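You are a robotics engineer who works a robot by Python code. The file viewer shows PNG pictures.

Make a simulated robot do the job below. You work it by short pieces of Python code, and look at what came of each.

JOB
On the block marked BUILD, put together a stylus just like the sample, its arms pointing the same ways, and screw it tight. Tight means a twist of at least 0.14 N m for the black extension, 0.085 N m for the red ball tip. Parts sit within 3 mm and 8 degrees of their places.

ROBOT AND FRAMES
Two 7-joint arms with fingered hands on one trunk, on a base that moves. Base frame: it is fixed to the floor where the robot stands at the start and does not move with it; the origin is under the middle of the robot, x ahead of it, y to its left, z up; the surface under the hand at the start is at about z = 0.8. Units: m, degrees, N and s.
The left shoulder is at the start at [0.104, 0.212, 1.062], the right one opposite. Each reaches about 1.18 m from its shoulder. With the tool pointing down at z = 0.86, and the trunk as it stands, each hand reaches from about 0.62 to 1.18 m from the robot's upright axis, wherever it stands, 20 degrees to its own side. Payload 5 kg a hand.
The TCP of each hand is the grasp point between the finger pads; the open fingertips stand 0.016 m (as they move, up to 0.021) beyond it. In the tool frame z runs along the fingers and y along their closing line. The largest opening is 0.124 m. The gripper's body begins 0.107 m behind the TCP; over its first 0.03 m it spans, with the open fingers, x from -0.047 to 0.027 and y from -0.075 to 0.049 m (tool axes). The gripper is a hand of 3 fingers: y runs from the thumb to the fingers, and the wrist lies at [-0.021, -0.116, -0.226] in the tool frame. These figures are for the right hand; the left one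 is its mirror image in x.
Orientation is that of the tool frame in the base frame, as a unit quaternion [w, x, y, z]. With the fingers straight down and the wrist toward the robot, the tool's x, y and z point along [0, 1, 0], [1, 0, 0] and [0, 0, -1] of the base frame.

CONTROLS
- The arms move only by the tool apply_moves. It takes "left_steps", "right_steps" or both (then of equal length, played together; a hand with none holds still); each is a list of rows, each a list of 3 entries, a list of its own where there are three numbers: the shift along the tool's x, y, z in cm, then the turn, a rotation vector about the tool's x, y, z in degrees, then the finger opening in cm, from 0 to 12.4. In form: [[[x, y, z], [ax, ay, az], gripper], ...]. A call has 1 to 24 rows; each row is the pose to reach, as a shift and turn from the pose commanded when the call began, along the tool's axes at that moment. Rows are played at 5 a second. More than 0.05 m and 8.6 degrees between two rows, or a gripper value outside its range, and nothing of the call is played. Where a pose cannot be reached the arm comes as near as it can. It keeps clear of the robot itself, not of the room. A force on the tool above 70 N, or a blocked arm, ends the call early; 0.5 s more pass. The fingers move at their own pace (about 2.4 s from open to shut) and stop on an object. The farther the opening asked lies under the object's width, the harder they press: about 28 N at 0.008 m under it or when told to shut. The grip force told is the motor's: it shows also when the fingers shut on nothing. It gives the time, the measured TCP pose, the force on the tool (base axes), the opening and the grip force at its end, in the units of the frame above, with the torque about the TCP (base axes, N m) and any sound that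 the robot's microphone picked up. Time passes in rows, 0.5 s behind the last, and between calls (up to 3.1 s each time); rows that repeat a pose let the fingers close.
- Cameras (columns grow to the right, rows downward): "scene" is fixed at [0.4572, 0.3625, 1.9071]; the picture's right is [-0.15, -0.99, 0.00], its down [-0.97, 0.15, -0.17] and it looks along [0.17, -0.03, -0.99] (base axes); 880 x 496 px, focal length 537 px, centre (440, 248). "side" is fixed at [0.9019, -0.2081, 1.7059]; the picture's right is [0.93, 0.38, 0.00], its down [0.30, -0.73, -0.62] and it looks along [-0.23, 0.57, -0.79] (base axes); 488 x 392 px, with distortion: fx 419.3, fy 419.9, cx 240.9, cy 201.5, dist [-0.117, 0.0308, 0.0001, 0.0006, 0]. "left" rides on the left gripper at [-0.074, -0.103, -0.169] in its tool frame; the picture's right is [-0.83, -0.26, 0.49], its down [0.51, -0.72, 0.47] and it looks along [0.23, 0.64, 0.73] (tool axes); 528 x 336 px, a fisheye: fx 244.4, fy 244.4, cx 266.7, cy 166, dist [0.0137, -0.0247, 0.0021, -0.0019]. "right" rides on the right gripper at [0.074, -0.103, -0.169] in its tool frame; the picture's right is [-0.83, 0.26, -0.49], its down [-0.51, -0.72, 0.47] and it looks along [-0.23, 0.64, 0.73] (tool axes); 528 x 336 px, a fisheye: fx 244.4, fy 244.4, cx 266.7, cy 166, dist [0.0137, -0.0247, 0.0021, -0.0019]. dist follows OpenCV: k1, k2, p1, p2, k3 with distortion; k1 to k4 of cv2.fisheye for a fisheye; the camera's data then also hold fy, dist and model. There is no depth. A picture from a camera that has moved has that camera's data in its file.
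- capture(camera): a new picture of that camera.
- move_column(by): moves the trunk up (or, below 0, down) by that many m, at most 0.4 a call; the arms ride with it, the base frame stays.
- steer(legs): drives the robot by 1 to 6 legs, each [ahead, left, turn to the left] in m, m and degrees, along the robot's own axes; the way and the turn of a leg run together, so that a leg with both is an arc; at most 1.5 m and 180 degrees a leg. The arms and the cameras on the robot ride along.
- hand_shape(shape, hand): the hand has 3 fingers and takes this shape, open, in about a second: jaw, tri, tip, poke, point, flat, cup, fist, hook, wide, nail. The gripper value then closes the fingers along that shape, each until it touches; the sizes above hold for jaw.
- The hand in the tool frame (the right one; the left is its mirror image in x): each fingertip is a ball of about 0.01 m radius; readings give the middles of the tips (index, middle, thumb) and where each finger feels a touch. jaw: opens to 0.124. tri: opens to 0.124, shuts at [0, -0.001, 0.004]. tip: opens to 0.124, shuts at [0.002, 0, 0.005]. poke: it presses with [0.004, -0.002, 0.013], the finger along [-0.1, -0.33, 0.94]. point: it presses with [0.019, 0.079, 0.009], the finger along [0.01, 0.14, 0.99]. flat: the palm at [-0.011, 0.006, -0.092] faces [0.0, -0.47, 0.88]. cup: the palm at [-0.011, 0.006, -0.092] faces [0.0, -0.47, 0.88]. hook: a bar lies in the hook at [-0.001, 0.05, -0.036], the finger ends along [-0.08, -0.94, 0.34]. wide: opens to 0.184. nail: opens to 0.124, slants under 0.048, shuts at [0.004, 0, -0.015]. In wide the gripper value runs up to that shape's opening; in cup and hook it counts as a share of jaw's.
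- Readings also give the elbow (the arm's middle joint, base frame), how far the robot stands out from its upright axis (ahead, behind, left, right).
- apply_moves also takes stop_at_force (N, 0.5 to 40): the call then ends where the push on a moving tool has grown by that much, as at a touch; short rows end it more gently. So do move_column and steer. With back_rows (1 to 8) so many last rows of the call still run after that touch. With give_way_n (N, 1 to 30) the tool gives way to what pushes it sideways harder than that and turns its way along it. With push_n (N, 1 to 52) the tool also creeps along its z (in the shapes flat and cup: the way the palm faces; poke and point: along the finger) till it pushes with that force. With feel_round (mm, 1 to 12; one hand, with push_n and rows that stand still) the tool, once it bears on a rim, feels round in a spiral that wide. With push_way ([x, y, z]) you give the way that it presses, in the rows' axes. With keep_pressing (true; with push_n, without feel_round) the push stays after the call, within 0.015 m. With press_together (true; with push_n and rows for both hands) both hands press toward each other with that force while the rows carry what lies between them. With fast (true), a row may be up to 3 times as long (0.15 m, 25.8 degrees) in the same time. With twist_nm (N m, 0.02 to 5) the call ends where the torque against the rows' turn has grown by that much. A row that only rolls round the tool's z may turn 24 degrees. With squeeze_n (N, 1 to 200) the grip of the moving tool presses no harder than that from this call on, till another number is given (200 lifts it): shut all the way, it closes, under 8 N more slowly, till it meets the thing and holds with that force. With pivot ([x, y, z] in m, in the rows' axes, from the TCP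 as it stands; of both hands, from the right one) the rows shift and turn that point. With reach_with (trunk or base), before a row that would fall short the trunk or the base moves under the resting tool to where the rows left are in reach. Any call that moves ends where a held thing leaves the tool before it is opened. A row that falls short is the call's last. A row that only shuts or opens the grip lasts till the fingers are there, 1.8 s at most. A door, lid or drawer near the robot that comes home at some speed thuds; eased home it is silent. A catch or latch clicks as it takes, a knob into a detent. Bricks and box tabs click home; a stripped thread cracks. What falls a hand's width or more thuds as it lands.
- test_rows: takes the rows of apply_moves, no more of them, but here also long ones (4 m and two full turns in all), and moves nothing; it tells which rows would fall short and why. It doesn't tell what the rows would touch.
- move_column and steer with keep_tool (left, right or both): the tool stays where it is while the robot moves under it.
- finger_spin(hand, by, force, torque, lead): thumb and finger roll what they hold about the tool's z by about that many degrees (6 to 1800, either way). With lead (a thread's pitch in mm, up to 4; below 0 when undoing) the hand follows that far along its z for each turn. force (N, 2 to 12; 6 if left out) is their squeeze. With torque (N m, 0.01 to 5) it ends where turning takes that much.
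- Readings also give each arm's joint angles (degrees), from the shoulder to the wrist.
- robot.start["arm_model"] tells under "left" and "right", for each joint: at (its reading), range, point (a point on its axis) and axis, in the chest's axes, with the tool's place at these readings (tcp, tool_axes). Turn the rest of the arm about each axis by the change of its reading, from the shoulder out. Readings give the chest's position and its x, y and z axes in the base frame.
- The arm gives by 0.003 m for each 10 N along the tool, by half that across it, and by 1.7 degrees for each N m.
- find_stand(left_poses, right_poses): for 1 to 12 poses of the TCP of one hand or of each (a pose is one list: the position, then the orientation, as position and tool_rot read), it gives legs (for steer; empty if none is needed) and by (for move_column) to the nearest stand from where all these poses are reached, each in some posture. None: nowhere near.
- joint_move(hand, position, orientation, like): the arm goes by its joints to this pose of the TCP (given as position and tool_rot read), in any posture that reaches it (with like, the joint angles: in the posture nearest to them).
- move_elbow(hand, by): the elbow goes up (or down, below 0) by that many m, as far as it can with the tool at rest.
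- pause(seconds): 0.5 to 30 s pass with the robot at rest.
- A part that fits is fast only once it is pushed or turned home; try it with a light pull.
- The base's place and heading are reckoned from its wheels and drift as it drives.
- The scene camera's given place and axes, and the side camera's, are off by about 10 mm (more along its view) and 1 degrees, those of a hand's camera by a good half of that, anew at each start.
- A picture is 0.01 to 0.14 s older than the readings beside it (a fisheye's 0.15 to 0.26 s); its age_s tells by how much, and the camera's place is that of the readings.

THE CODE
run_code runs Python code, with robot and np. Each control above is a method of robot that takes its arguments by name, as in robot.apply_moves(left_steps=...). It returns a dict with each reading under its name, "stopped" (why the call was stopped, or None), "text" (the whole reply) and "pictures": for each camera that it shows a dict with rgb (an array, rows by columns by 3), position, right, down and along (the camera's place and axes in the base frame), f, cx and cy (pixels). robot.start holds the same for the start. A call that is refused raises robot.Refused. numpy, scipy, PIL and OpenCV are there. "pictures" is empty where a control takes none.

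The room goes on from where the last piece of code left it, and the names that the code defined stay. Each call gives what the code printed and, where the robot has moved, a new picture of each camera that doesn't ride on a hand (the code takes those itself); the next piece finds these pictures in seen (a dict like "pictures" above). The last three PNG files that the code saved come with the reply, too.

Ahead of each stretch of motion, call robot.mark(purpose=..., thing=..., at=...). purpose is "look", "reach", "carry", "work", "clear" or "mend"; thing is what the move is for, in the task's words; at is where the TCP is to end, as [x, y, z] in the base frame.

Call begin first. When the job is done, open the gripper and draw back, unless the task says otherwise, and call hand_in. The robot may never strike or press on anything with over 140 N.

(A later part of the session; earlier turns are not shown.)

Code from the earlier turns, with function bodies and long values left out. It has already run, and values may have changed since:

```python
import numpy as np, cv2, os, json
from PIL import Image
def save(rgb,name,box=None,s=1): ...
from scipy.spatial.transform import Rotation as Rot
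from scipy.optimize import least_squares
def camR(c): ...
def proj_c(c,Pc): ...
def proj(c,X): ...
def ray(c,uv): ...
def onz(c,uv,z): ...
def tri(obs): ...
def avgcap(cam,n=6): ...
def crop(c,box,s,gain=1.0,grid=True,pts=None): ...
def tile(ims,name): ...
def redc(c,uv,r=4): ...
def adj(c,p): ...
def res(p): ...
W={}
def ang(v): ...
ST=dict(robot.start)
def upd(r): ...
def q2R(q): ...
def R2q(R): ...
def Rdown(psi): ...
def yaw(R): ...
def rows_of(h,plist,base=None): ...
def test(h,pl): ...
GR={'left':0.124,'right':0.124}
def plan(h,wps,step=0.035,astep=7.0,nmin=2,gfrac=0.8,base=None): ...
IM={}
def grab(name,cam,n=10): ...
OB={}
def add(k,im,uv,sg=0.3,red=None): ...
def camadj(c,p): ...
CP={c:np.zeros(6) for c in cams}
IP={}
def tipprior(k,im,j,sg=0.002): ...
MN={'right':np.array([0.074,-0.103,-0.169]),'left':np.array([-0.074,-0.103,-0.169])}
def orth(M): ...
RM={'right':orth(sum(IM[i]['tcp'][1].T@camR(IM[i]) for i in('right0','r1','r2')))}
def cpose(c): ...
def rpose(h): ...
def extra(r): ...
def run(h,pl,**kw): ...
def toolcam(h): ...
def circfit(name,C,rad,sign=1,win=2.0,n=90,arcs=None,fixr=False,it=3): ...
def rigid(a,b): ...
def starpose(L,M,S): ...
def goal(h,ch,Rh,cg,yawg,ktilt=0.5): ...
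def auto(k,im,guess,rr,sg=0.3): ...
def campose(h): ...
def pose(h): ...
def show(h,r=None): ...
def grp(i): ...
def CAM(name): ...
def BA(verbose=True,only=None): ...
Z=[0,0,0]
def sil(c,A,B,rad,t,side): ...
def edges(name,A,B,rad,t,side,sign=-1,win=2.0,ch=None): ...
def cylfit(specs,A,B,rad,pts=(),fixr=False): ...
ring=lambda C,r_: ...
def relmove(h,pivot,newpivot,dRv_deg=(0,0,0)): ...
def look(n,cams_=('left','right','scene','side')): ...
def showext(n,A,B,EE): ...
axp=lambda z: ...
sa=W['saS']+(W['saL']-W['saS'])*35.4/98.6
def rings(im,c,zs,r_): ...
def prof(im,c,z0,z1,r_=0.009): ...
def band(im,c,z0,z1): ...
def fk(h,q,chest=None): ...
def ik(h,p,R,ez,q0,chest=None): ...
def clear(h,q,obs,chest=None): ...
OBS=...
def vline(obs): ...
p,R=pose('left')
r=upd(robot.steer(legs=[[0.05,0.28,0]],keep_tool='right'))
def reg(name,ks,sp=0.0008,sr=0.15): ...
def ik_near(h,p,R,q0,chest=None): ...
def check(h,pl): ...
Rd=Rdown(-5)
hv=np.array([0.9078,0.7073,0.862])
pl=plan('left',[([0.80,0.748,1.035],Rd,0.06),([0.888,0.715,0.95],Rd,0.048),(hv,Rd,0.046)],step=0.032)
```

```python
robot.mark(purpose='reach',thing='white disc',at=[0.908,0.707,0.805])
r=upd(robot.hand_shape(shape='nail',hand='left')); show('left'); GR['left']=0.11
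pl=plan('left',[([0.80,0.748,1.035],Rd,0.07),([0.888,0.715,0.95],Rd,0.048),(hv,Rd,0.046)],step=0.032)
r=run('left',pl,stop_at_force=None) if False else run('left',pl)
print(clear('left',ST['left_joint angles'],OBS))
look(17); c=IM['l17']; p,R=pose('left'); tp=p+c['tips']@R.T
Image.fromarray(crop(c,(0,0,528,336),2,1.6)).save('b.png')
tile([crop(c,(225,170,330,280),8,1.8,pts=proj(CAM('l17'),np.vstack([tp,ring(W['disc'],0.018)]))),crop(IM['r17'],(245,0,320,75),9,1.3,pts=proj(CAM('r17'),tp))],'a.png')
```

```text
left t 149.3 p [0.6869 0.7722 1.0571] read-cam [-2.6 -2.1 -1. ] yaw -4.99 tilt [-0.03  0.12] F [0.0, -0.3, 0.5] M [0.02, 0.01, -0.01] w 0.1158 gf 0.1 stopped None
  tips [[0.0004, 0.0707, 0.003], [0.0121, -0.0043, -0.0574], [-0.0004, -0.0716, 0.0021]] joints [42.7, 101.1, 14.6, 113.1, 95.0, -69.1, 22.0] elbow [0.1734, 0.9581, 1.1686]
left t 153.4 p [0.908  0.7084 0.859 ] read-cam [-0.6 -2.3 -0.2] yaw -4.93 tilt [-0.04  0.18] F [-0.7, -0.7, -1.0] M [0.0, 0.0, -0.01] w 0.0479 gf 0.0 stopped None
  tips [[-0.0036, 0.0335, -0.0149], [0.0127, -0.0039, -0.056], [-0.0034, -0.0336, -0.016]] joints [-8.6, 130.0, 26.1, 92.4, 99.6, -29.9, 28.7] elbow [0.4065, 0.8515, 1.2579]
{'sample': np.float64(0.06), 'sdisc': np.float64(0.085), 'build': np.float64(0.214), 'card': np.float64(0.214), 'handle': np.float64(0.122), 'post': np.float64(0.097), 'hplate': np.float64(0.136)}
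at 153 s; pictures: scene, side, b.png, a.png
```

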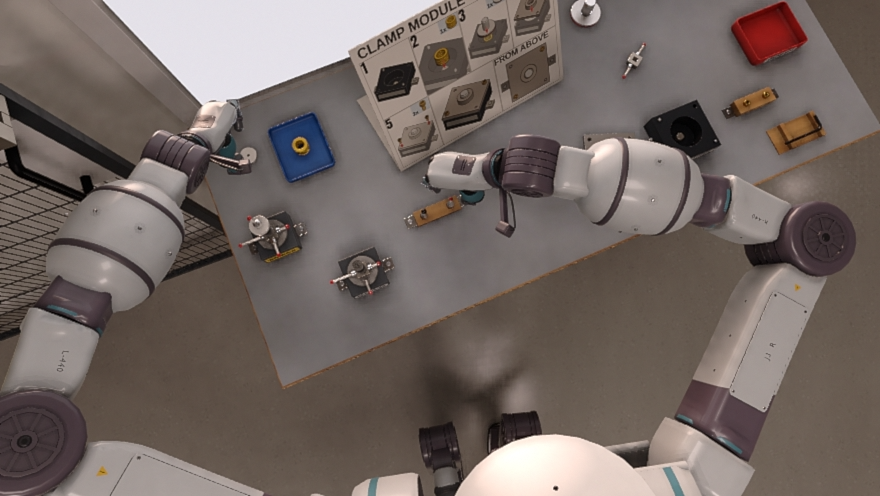

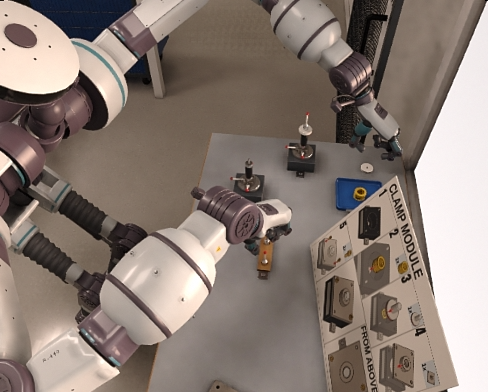

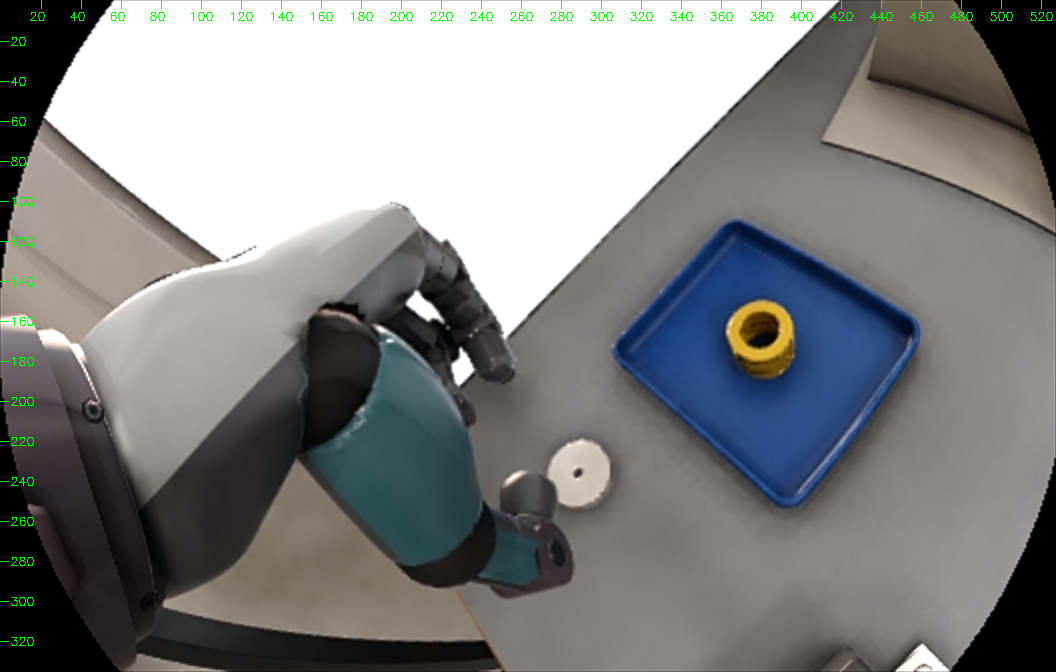

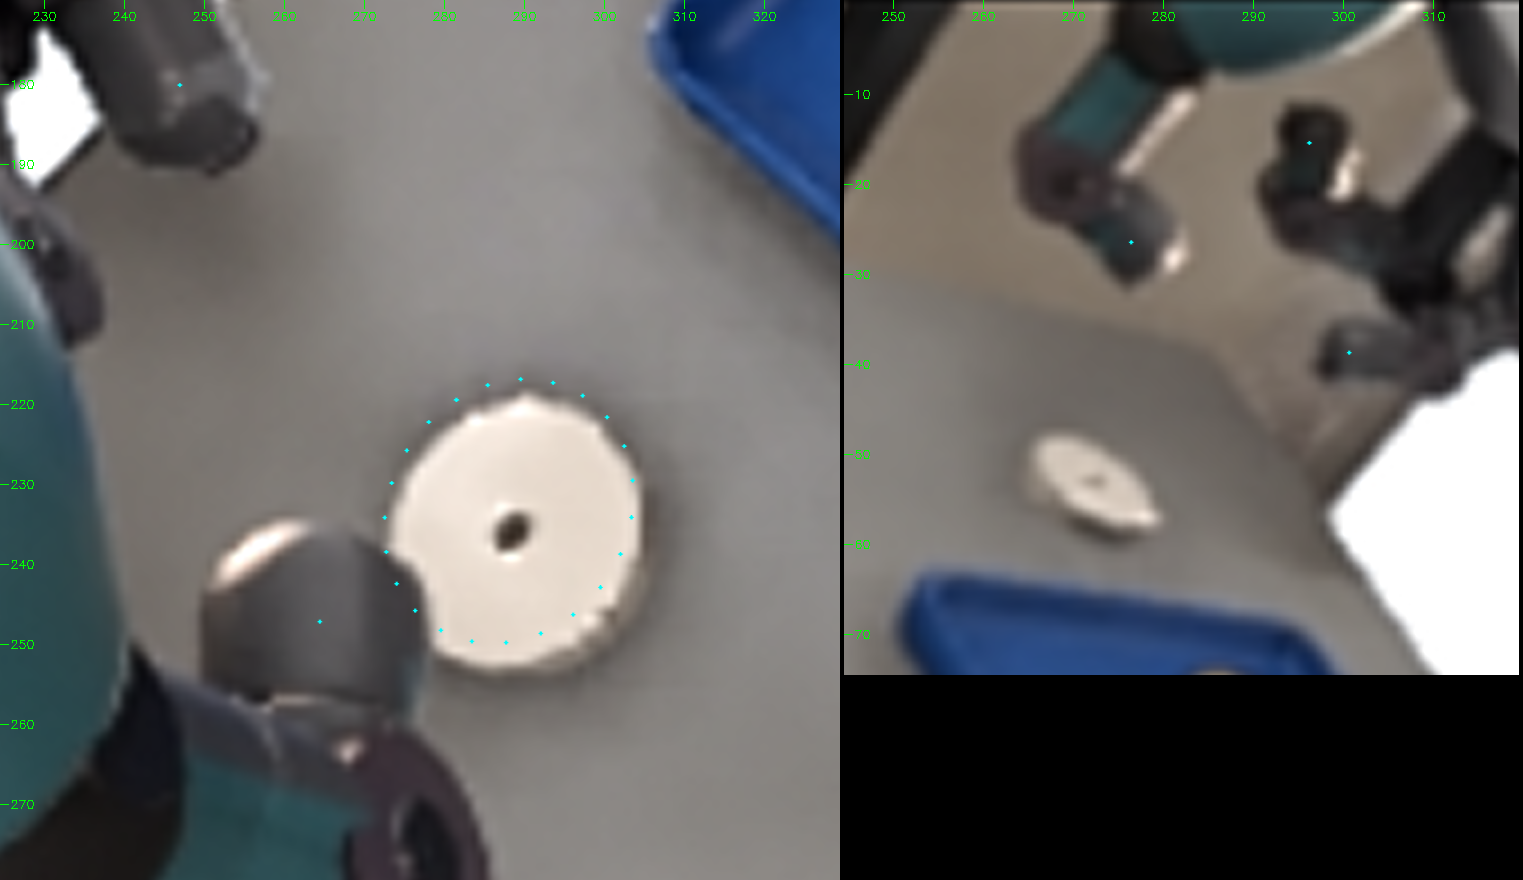

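```python
uv,rr,E=circfit('l17',onz(CAM('l17'),(288.6,235.8),0.807),0.018,win=2.5,arcs=[(-120,100)])
TL=toolcam2=camadj(dict(IM['l17'],position=MN['left'].copy(),right=RM['left'][:,0],down=RM['left'][:,1],along=RM['left'][:,2]),CP['left'])
p,R=pose('left'); d=ray(TL,(288.6,235.8)); dz=p[2]-0.807; Dt=TL['position']+d*(dz-TL['position'][2])/d[2]; print('disc in tool',Dt)
dw=p+R@Dt; g=dw-Rd@np.array([-0.0035,0,0]); g[2]=0.8005; print(g)
pl=plan('left',[(np.r_[g[:2],0.83],Rd,0.046),(g,Rd,0.046)],step=0.013); print(len(pl))
r=run('left',pl,stop_at_force=3)
print(clear('left',ST['left_joint angles'],OBS))
look(18,('left','right')); c=IM['l18']; p,R=pose('left'); tp=p+c['tips']@R.T
tile([crop(c,(215,165,320,280),8,1.8,pts=proj(TL,np.vstack([c['tips'],ring(np.array([-0.0035,0,p[2]-0.807]),0.018)]))),crop(IM['r18'],(240,15,310,80),10,1.3,pts=proj(CAM('r18'),tp))],'a.png')
```

```text
l17 centre [0.9044 0.7078 0.807 ] r 0.0179 n 49 mad 0.11 uv [288.43 235.97]
disc in tool [-0.0025 -0.0036  0.052 ]
[0.9044 0.7098 0.8005]
7
left t 156.4 p [0.9062 0.7088 0.8011] read-cam [-0.8  0.5  0.6] yaw -4.96 tilt [-0.07  0.1 ] F [-0.1, -0.6, -0.2] M [-0.02, 0.02, -0.01] w 0.048 gf 0.0 stopped None
  tips [[-0.0036, 0.0335, -0.0149], [0.0127, -0.0039, -0.056], [-0.0034, -0.0336, -0.016]] joints [-12.6, 130.6, 24.1, 92.9, 94.0, -24.5, 34.1] elbow [0.4204, 0.8466, 1.2455]
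{'sample': np.float64(0.046), 'sdisc': np.float64(0.044), 'build': np.float64(0.198), 'card': np.float64(0.213), 'handle': np.float64(0.121), 'post': np.float64(0.097), 'hplate': np.float64(0.134)}
at 156 s; pictures: scene, side, a.png
```

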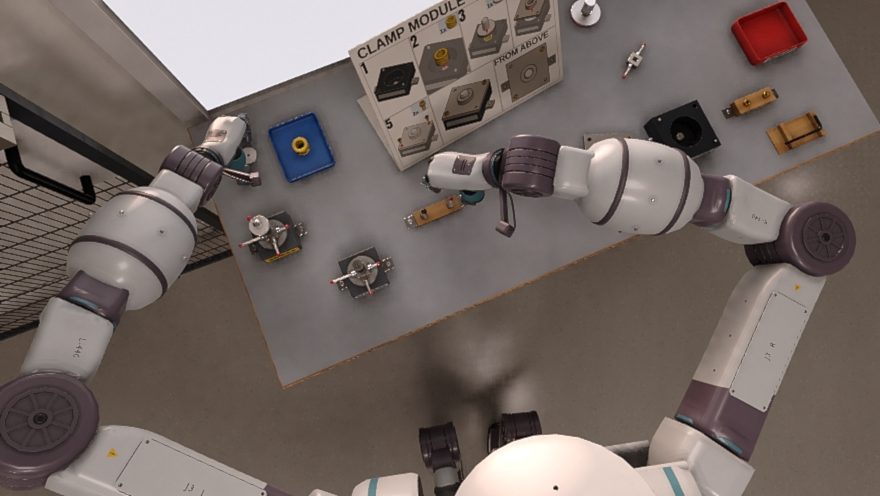

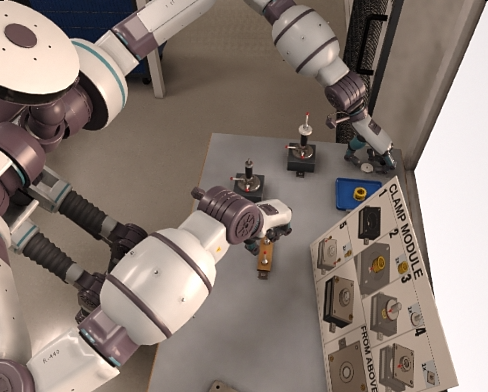

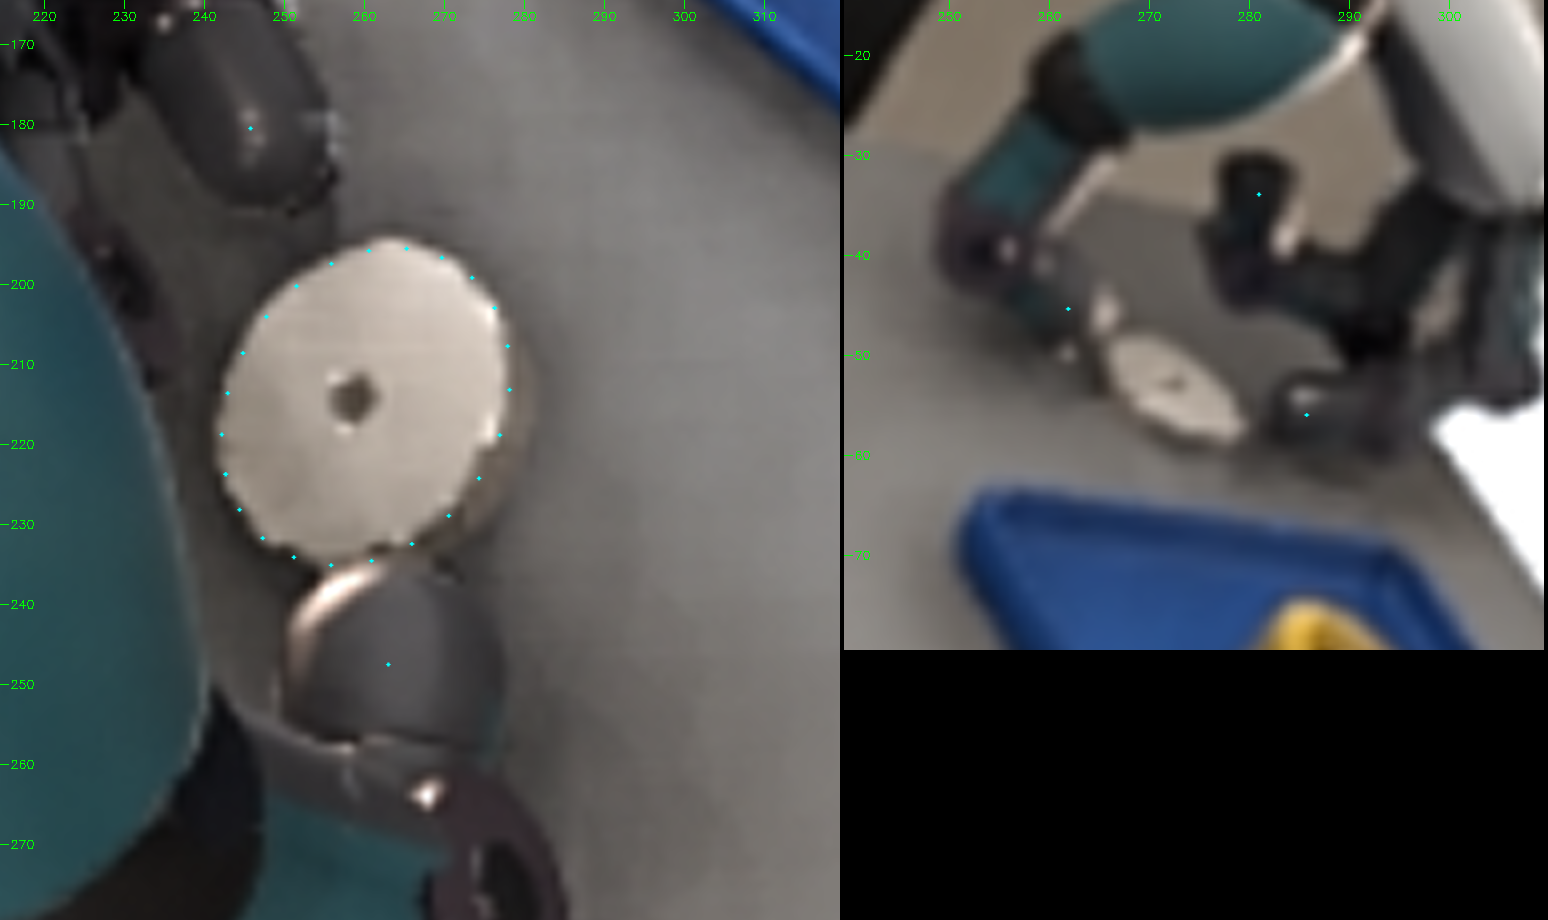

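```python
r=upd(robot.apply_moves(left_steps=[[Z,Z,4.6]]*5,push_n=3)); show('left'); extra(r)
```

```text
left t 157.8 p [0.9058 0.7092 0.7963] read-cam [-0.2 -0.1  1.3] yaw -4.95 tilt [-0.07  0.11] F [0.1, -0.5, 1.5] M [0.01, -0.02, 0.05] w 0.048 gf 0.0 stopped None
  tips [[-0.0036, 0.0335, -0.0149], [0.0127, -0.0039, -0.056], [-0.0034, -0.0336, -0.016]] joints [-13.1, 130.8, 23.9, 92.9, 93.4, -24.0, 34.8] elbow [0.4205, 0.8465, 1.2398]
  > left_mean force: [0.02, 0.11, -0.01]
  > left_touch: [[-0.0081, 0.028, -0.004], -, -]
  > right_mean force: [-0.03, -0.21, -0.19]
at 158 s; pictures: scene, side
```

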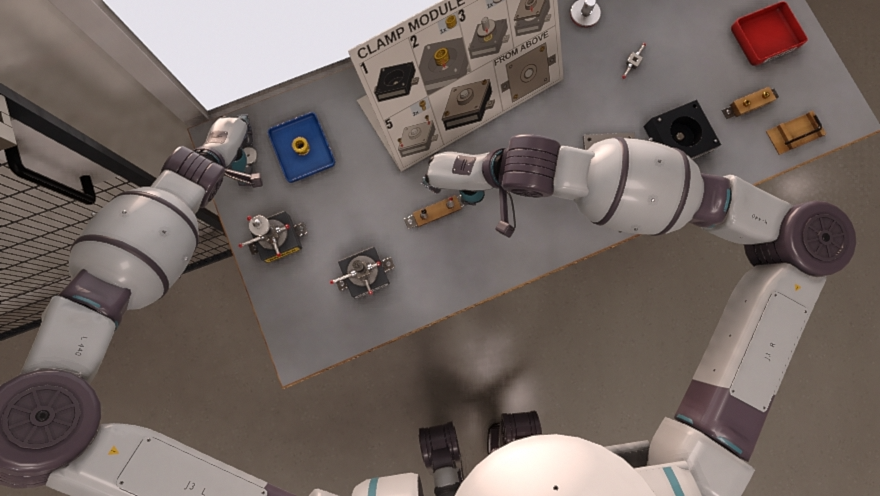

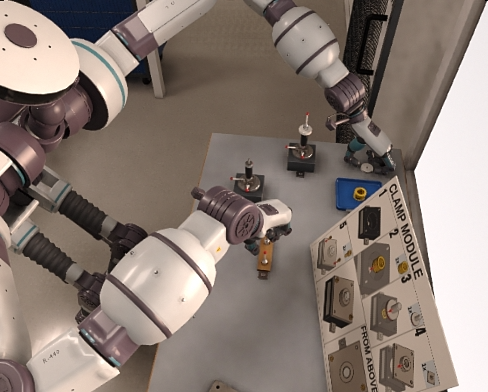

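```python
r=upd(robot.apply_moves(left_steps=[[Z,Z,0]]*3,push_n=3,squeeze_n=5)); GR['left']=0; show('left'); extra(r)
look(19,('left','right')); c=IM['l19']; p,R=pose('left'); tp=p+c['tips']@R.T
tile([crop(c,(215,165,320,280),8,1.8,pts=proj(TL,np.vstack([c['tips'],ring(np.array([-0.0035,0,p[2]-0.807]),0.018)]))),crop(IM['r19'],(240,15,310,80),10,1.3,pts=proj(CAM('r19'),tp))],'a.png')
```

```text
left t 159.9 p [0.9048 0.7092 0.7956] read-cam [-0.  -0.8 -0.3] yaw -4.90 tilt [-0.07  0.06] F [-1.7, -0.6, 2.7] M [-0.04, -0.01, -0.01] w 0.0295 gf 4.7 stopped None
  tips [[-0.0043, 0.0238, -0.0153], [0.0122, -0.0047, -0.0687], [-0.0028, -0.0259, -0.0164]] joints [-13.1, 130.7, 23.9, 92.9, 93.4, -24.0, 34.8] elbow [0.4205, 0.8465, 1.2398]
  > left_mean force: [-1.09, 0.32, 2.74]
  > left_touch: [[-0.0034, 0.0169, -0.0117], -, [-0.0005, -0.0186, -0.0111]]
  > right_mean force: [-0.31, -0.01, 0.03]
at 160 s; pictures: scene, side, a.png
```

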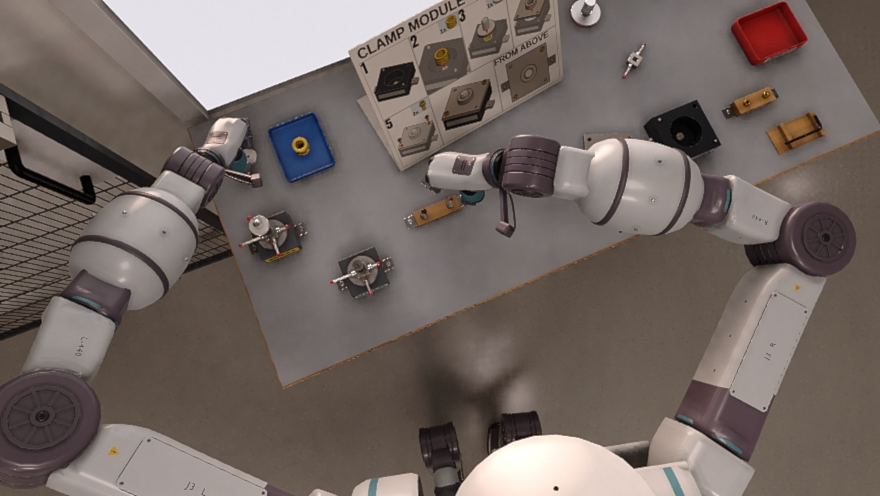

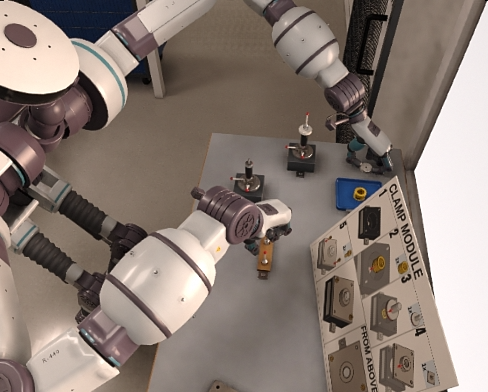

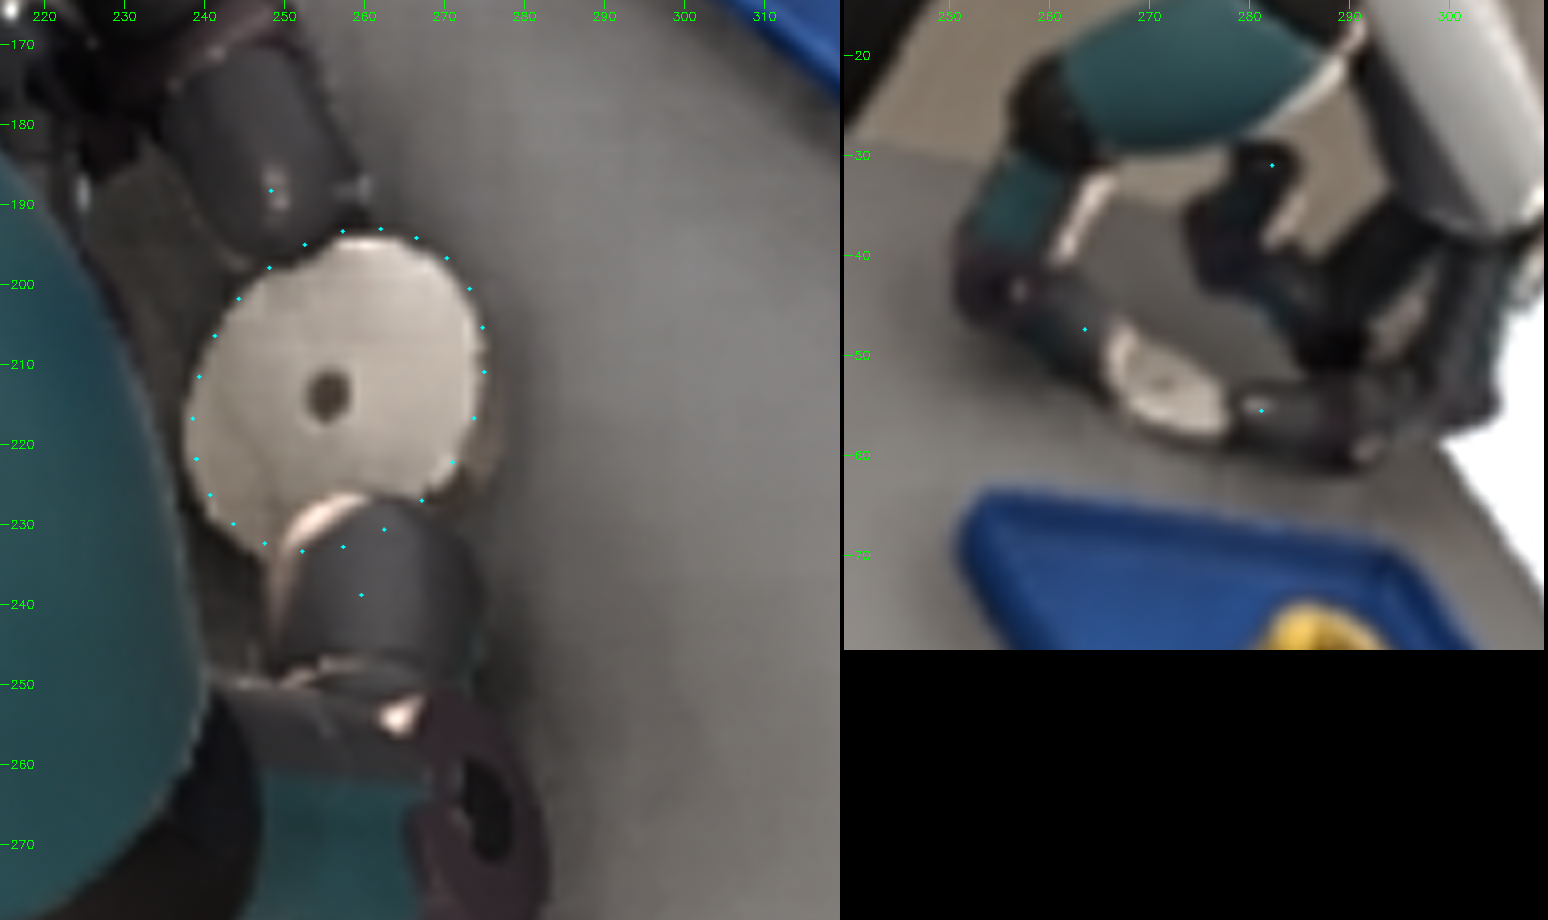

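```python
robot.mark(purpose='carry',thing='white disc',at=[0.617,0.491,0.918])
r=upd(robot.apply_moves(left_steps=[[[0,0,-0.8*i],Z,0] for i in range(1,5)])); show('left'); extra(r)
look(20,('left','right')); c=IM['l20']; p,R=pose('left'); tp=p+c['tips']@R.T
tile([crop(c,(215,165,320,280),8,1.8,pts=proj(TL,np.vstack([c['tips'],ring(np.array([-0.0035,0,-0.0114]),0.018)]))),crop(IM['r20'],(240,5,310,80),10,1.3,pts=proj(CAM('r20'),tp))],'a.png')
```

```text
left t 161.1 p [0.9056 0.7089 0.826 ] read-cam [ 0.   0.8 -0.7] yaw -4.89 tilt [-0.15 -0.35] F [-0.5, -0.1, -0.2] M [0.01, -0.01, -0.01] w 0.029 gf 4.3 stopped None
  tips [[-0.0043, 0.0238, -0.0153], [0.0126, -0.0037, -0.0691], [-0.0028, -0.0259, -0.0164]] joints [-10.9, 129.6, 25.5, 92.9, 96.9, -27.1, 31.1] elbow [0.4122, 0.851, 1.2477]
  > left_touch: [[-0.0039, 0.0179, -0.0122], -, [-0.0003, -0.0186, -0.007]]
at 161 s; pictures: scene, side, a.png
```

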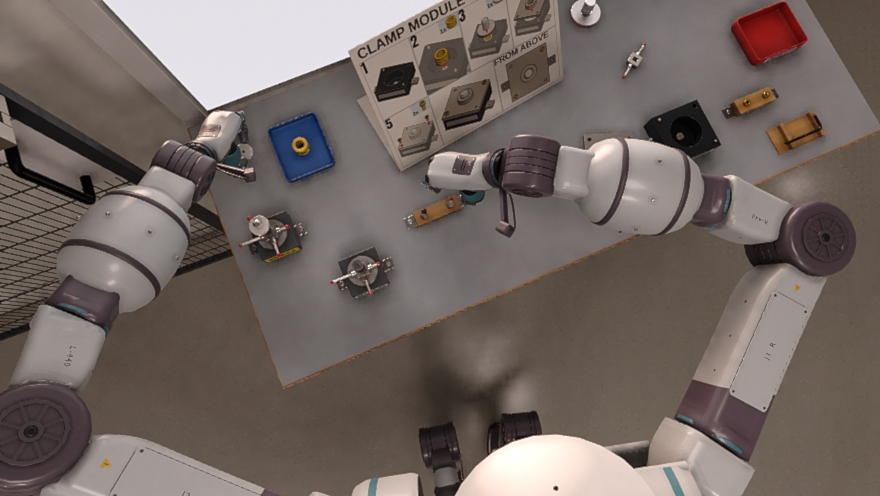

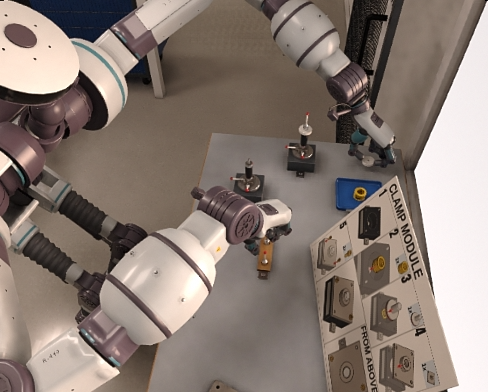

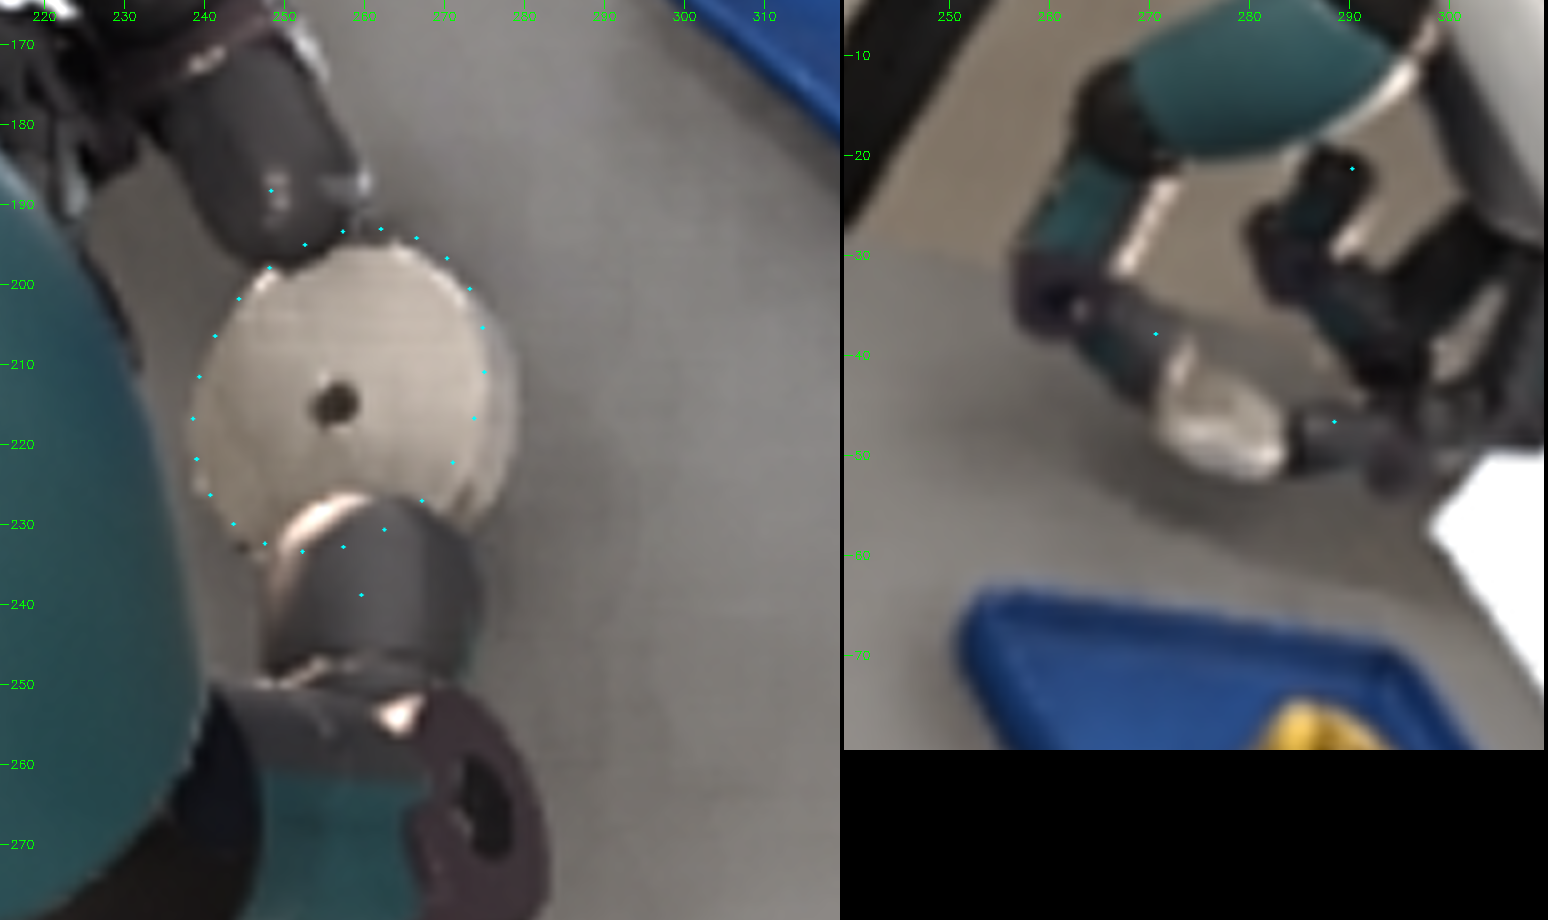

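```python
p,R=pose('left'); Re=Rdown(-25)
dt=np.array([-0.003,-0.0015,-0.0105])   # top centre of disc in tool
E0=np.r_[W['eT'][:2],0.952]; hv=E0-Re@dt
OBS['build']=(axp(0.85),axp(0.92),0.01)
pr,Rr_=pose('right'); OBS['rhand']=(pr+Rr_@np.array([0,0.02,-0.03]),pr+Rr_@np.array([-0.021,-0.116,-0.226]),0.06)
pl=plan('left',[(p+[-0.008,-0.02,0.075],Rd,0),([0.845,0.60,0.985],Rdown(-9),0),([0.73,0.52,0.995],Rdown(-18),0),(hv+[0.02,0.003,0.028],Re,0),(hv,Re,0)],step=0.028); print(len(pl),hv); check('left',pl)
print(min(np.linalg.norm(x[0][:2]-sa[:2]) for x in pl))
test('left',pl)
```

```text
21 [0.6214 0.4914 0.9415]
clearances {'sample': 0.048, 'sdisc': 0.063, 'build': 0.024, 'card': 0.122, 'handle': 0.121, 'post': 0.096, 'hplate': 0.134, 'rhand': 0.106} end joints [ 21. 123.  23. 139.  86. -39.  48.] elbow [0.26 0.88 1.31]
0.13038106803664679
every row is in reach
left fingertips at the last pose, as now bent (base frame): [[0.64, 0.478, 0.955], [0.622, 0.504, 1.008], [0.595, 0.5, 0.956]]
at 161 s; pictures: scene, side
```

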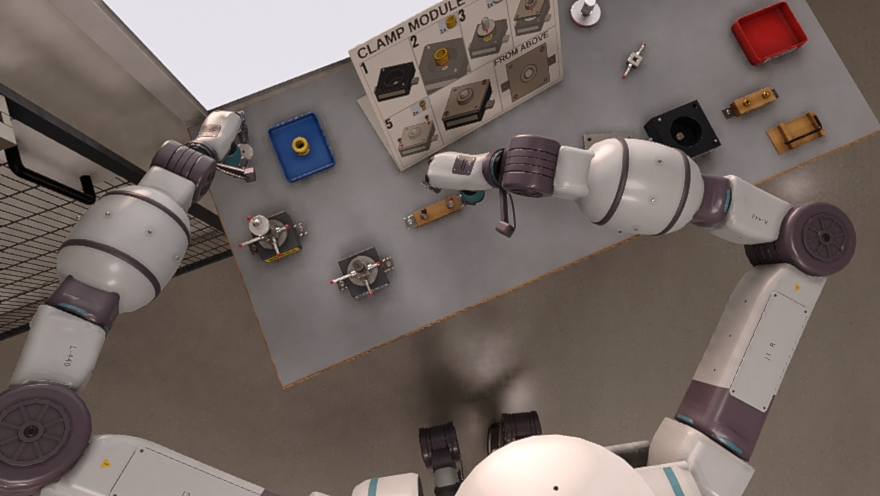

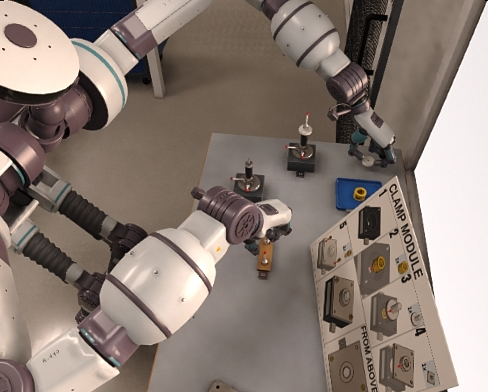

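```python
Re=Rdown(-42); hv=E0-Re@dt
pl=plan('left',[(p+[-0.008,-0.02,0.075],Rd,0),([0.845,0.595,0.985],Rdown(-10),0),([0.73,0.515,0.995],Rdown(-26),0),(hv+[0.02,0.003,0.028],Rdown(-40),0),(hv,Re,0)],step=0.028); print(len(pl),hv); m=check('left',pl)
assert m['sample']>0.04
r=run('left',pl)
look(21); c=IM['l21']; p,R=pose('left'); tp=p+c['tips']@R.T
Image.fromarray(crop(c,(0,0,528,336),2,1.6)).save('b.png')
tile([crop(c,(220,175,350,305),7,1.6,pts=proj(CAM('l21'),np.array([W['eT'],W['eS']]))),crop(IM['r21'],(115,0,185,60),9,1.3,pts=proj(CAM('r21'),np.array([W['eT'],W['eS']])))],'a.png')
tile([crop(IM['side21'],(225,135,275,195),14,1.2,pts=proj(CAM('side21'),np.array([W['eT'],W['eS']]))),crop(IM['scene21'],(325,235,400,300),12,1.3,pts=proj(CAM('scene21'),np.array([W['eT'],W['eS']])))],'c.png')
```

```text
21 [0.6219 0.4905 0.9415]
clearances {'sample': 0.048, 'sdisc': 0.063, 'build': 0.024, 'card': 0.117, 'handle': 0.121, 'post': 0.096, 'hplate': 0.134, 'rhand': 0.101} end joints [ 15. 117.  29. 135. 100. -40.  18.] elbow [0.27 0.91 1.26]
left t 165.8 p [0.6217 0.4922 0.9397] read-cam [-1.9 -0.   2.1] yaw -42.07 tilt [ 0.2 -0.2] F [-0.3, -0.1, -0.8] M [0.0, -0.02, -0.01] w 0.0288 gf 4.8 stopped None
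  tips [[-0.0043, 0.0238, -0.0153], [0.0126, -0.0037, -0.0691], [-0.0028, -0.0259, -0.0164]] joints [15.4, 116.8, 28.1, 135.0, 99.4, -39.2, 17.9] elbow [0.2664, 0.9133, 1.2664]
  > left_touch: [[-0.0031, 0.017, -0.0123], -, [0.0003, -0.0197, -0.0074]]
at 166 s; pictures: scene, side, b.png, a.png, c.png
```

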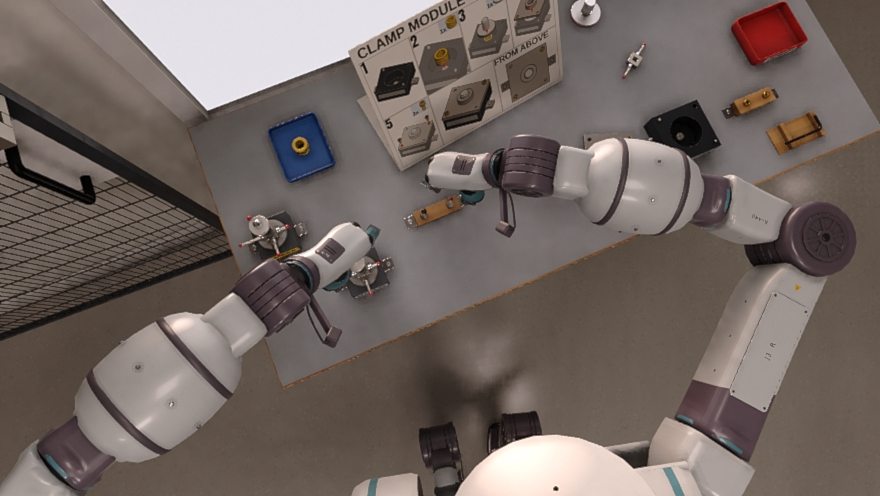

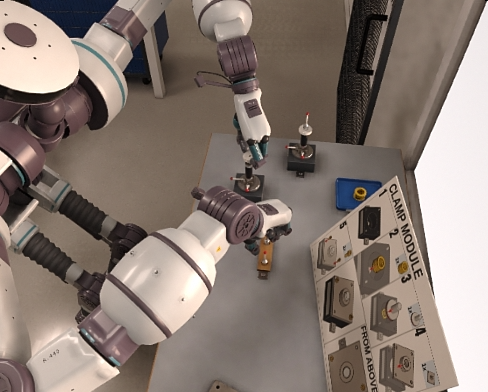

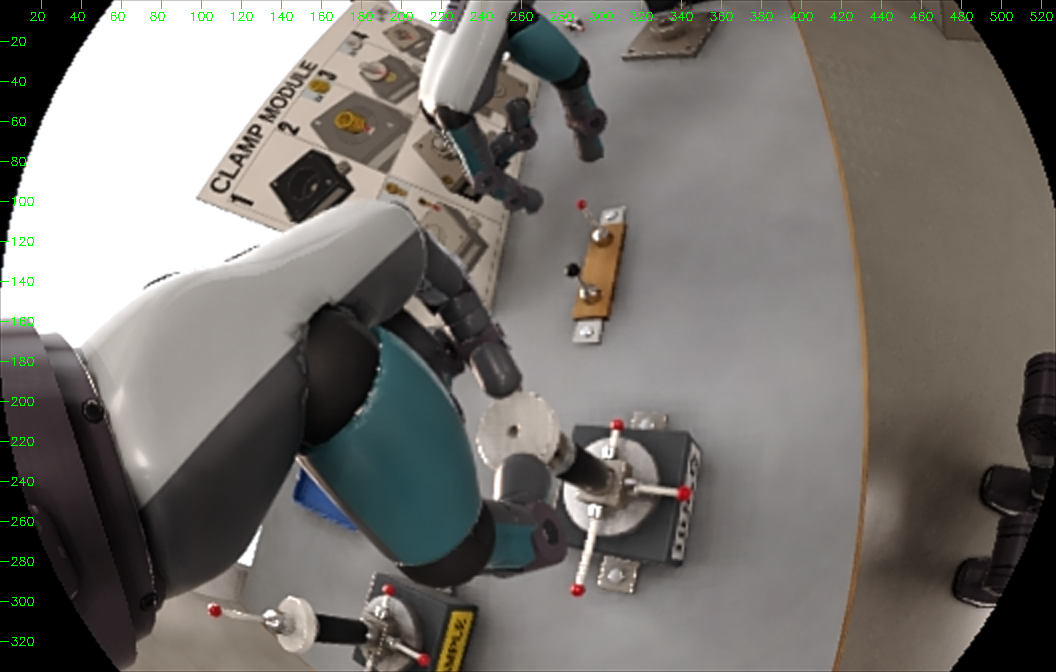

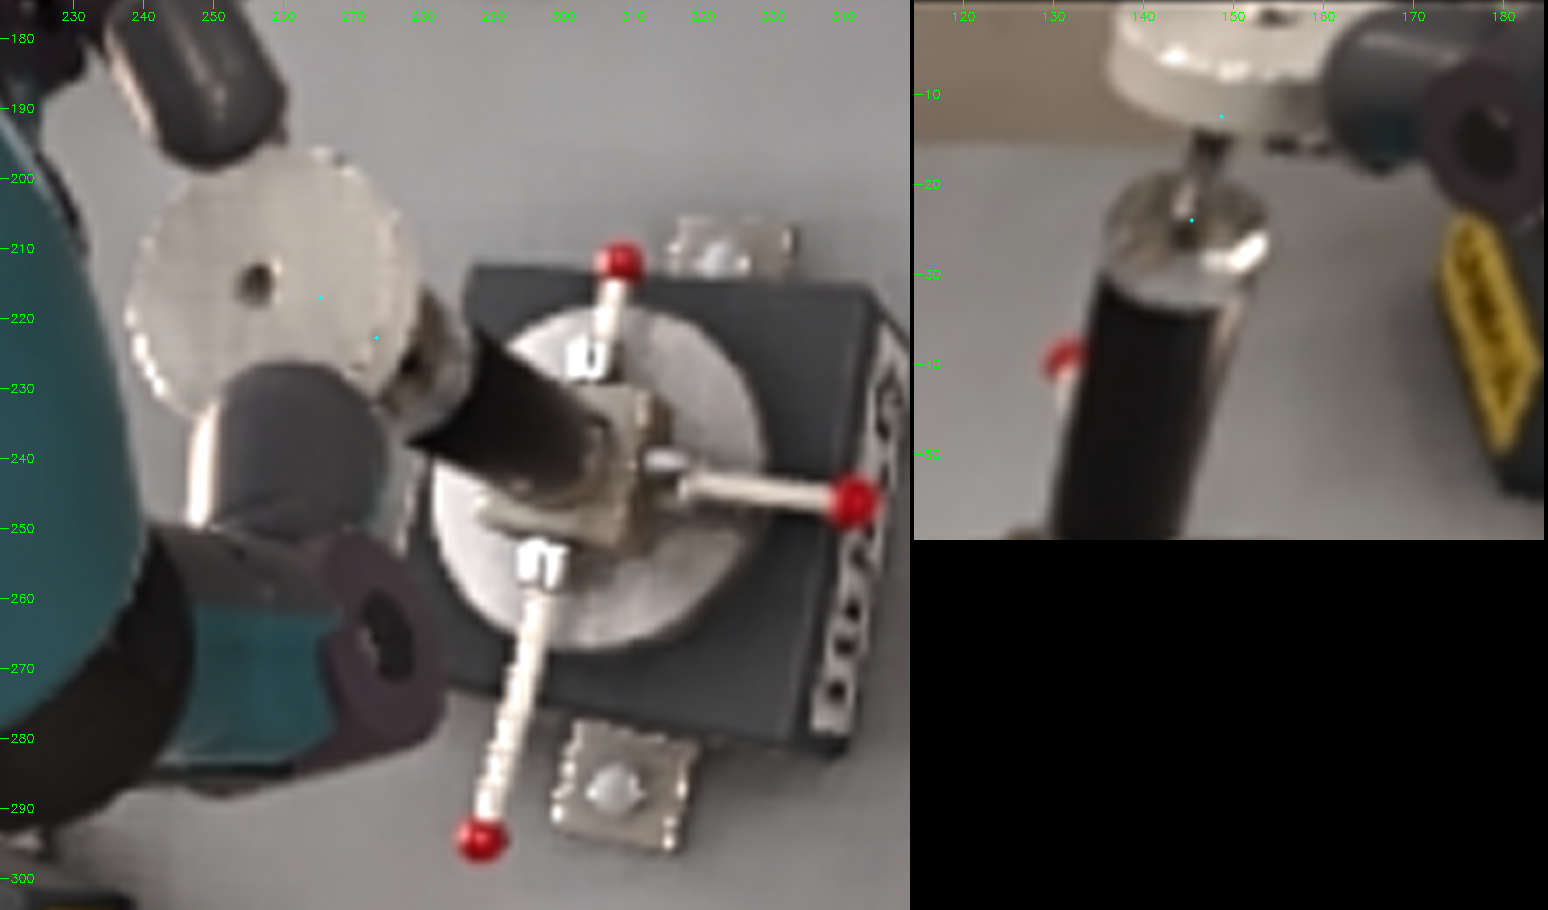

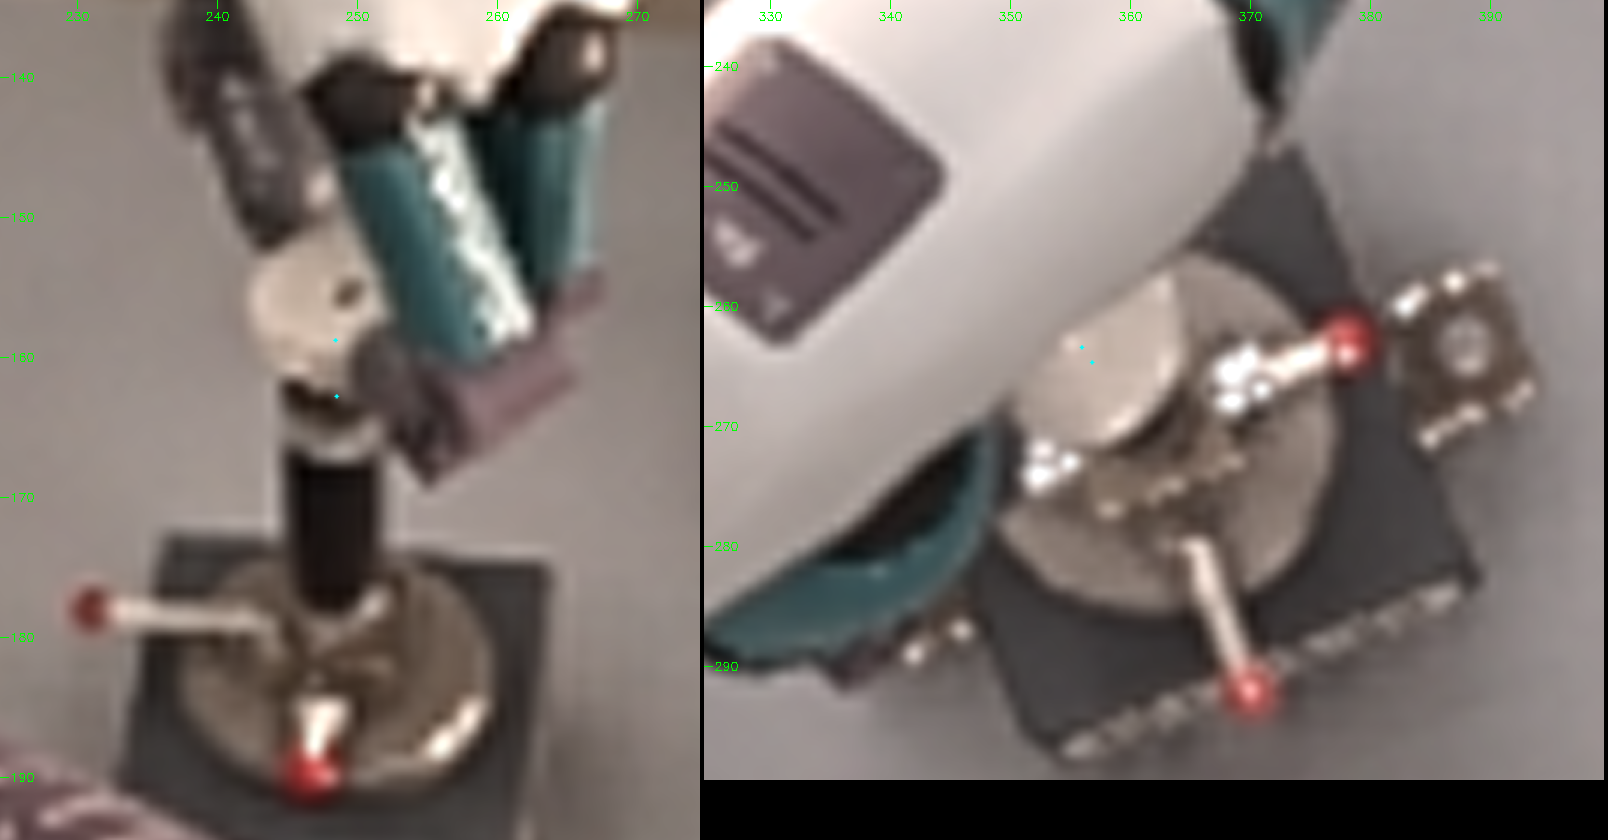

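```python
for _ in range(2):
    reg('l21',['bL2','bM2','bS2','tipB','saT','saS','saM'],0.0015,0.2); reg('r21',['bM2','bS2','saS','tipB'],0.0015,0.2)
def darkc(c,uv,r=3.0):
    g=np.asarray(c['rgb'],float).mean(2); x,y=uv
    for _ in range(3):
        ys,xs=np.mgrid[max(0,int(y-r-1)):int(y+r+2),int(x-r-1):int(x+r+2)]; m=((xs-x)**2+(ys-y)**2<=r*r)
        v=g[ys,xs]; w=np.clip((v[m].max()+v[m].min())/2+0.1*(v[m].max()-v[m].min())-v,0,None)*m; x=(w*xs).sum()/w.sum(); y=(w*ys).sum()/w.sum()
    return np.array([x,y])
hl=darkc(IM['l21'],(256.2,215.2),4.5); hs=darkc(IM['side21'],(249.4,155.4),2); print(hl,hs)
H,e=tri([(CAM('l21'),hl),(CAM('r21'),(154.4,1.0)),(CAM('side21'),hs)]); print(H,e,(H-W['eT'])*1000)
H2,e=tri([(CAM('l21'),hl),(CAM('r21'),(154.4,1.0))]); print(H2,e,(H2-W['eT'])*1000)
def discfit(pts,C,rad=0.018):
    """pts: list of (image,uv,dz) on the rim; dz along the disc's axis from its top"""
    def res(p):
        n=np.array([p[3],p[4],1.]); n/=np.linalg.norm(n); r=[]
        for im,uv,dz in pts:
            c=CAM(im); d=ray(c,uv); c0=p[:3]+n*dz; X=c['position']+d*((c0-c['position'])@n)/(d@n); r.append((np.linalg.norm(X-c0)-rad)*1000*(0.6 if im[0]=='r' else 1))
        return np.r_[r,(p[:3]-C)*1000*1.5]
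    o=least_squares(res,np.r_[C,0,0],loss='soft_l1',f_scale=0.5); print('disc',o.x[:3],'tilt',np.degrees(o.x[3:]).round(1),np.abs(o.fun).round(1)); return o.x
tile([crop(IM['l21'],(230,188,295,245),14,1.3,pts=proj(CAM('l21'),np.vstack([ring(H2,0.018),ring(H2-[0,0,0.007],0.018),ring(W['eT'],0.009)]))),crop(IM['r21'],(130,0,175,40),14,1.1,pts=proj(CAM('r21'),np.vstack([ring(H2,0.018),ring(H2-[0,0,0.007],0.018),ring(W['eT'],0.009),W['eS']])))],'a.png')
```

```text
l21 reg world [ 0.8 -1.7  1.2] [0.11 0.03 0.05] res 7.4
r21 reg world [1.5 0.5 0.5] [ 0.04 -0.05  0.08] res 1.6
l21 reg world [ 0.8 -1.7  1.2] [0.11 0.03 0.05] res 7.4
r21 reg world [1.5 0.5 0.5] [ 0.04 -0.05  0.08] res 1.6
[256.0272 215.0941] [249.4049 155.4778]
[0.6208 0.49   0.9506] [[-0.3, -0.3], [-0.3, 0.8], [-0.0, -0.3]] [ 2.0543  0.7203 27.967 ]
[0.6205 0.4903 0.9511] [[-0.5, -0.1], [-0.4, 0.2]] [ 1.7746  1.0301 28.4435]
at 166 s; pictures: a.png
```

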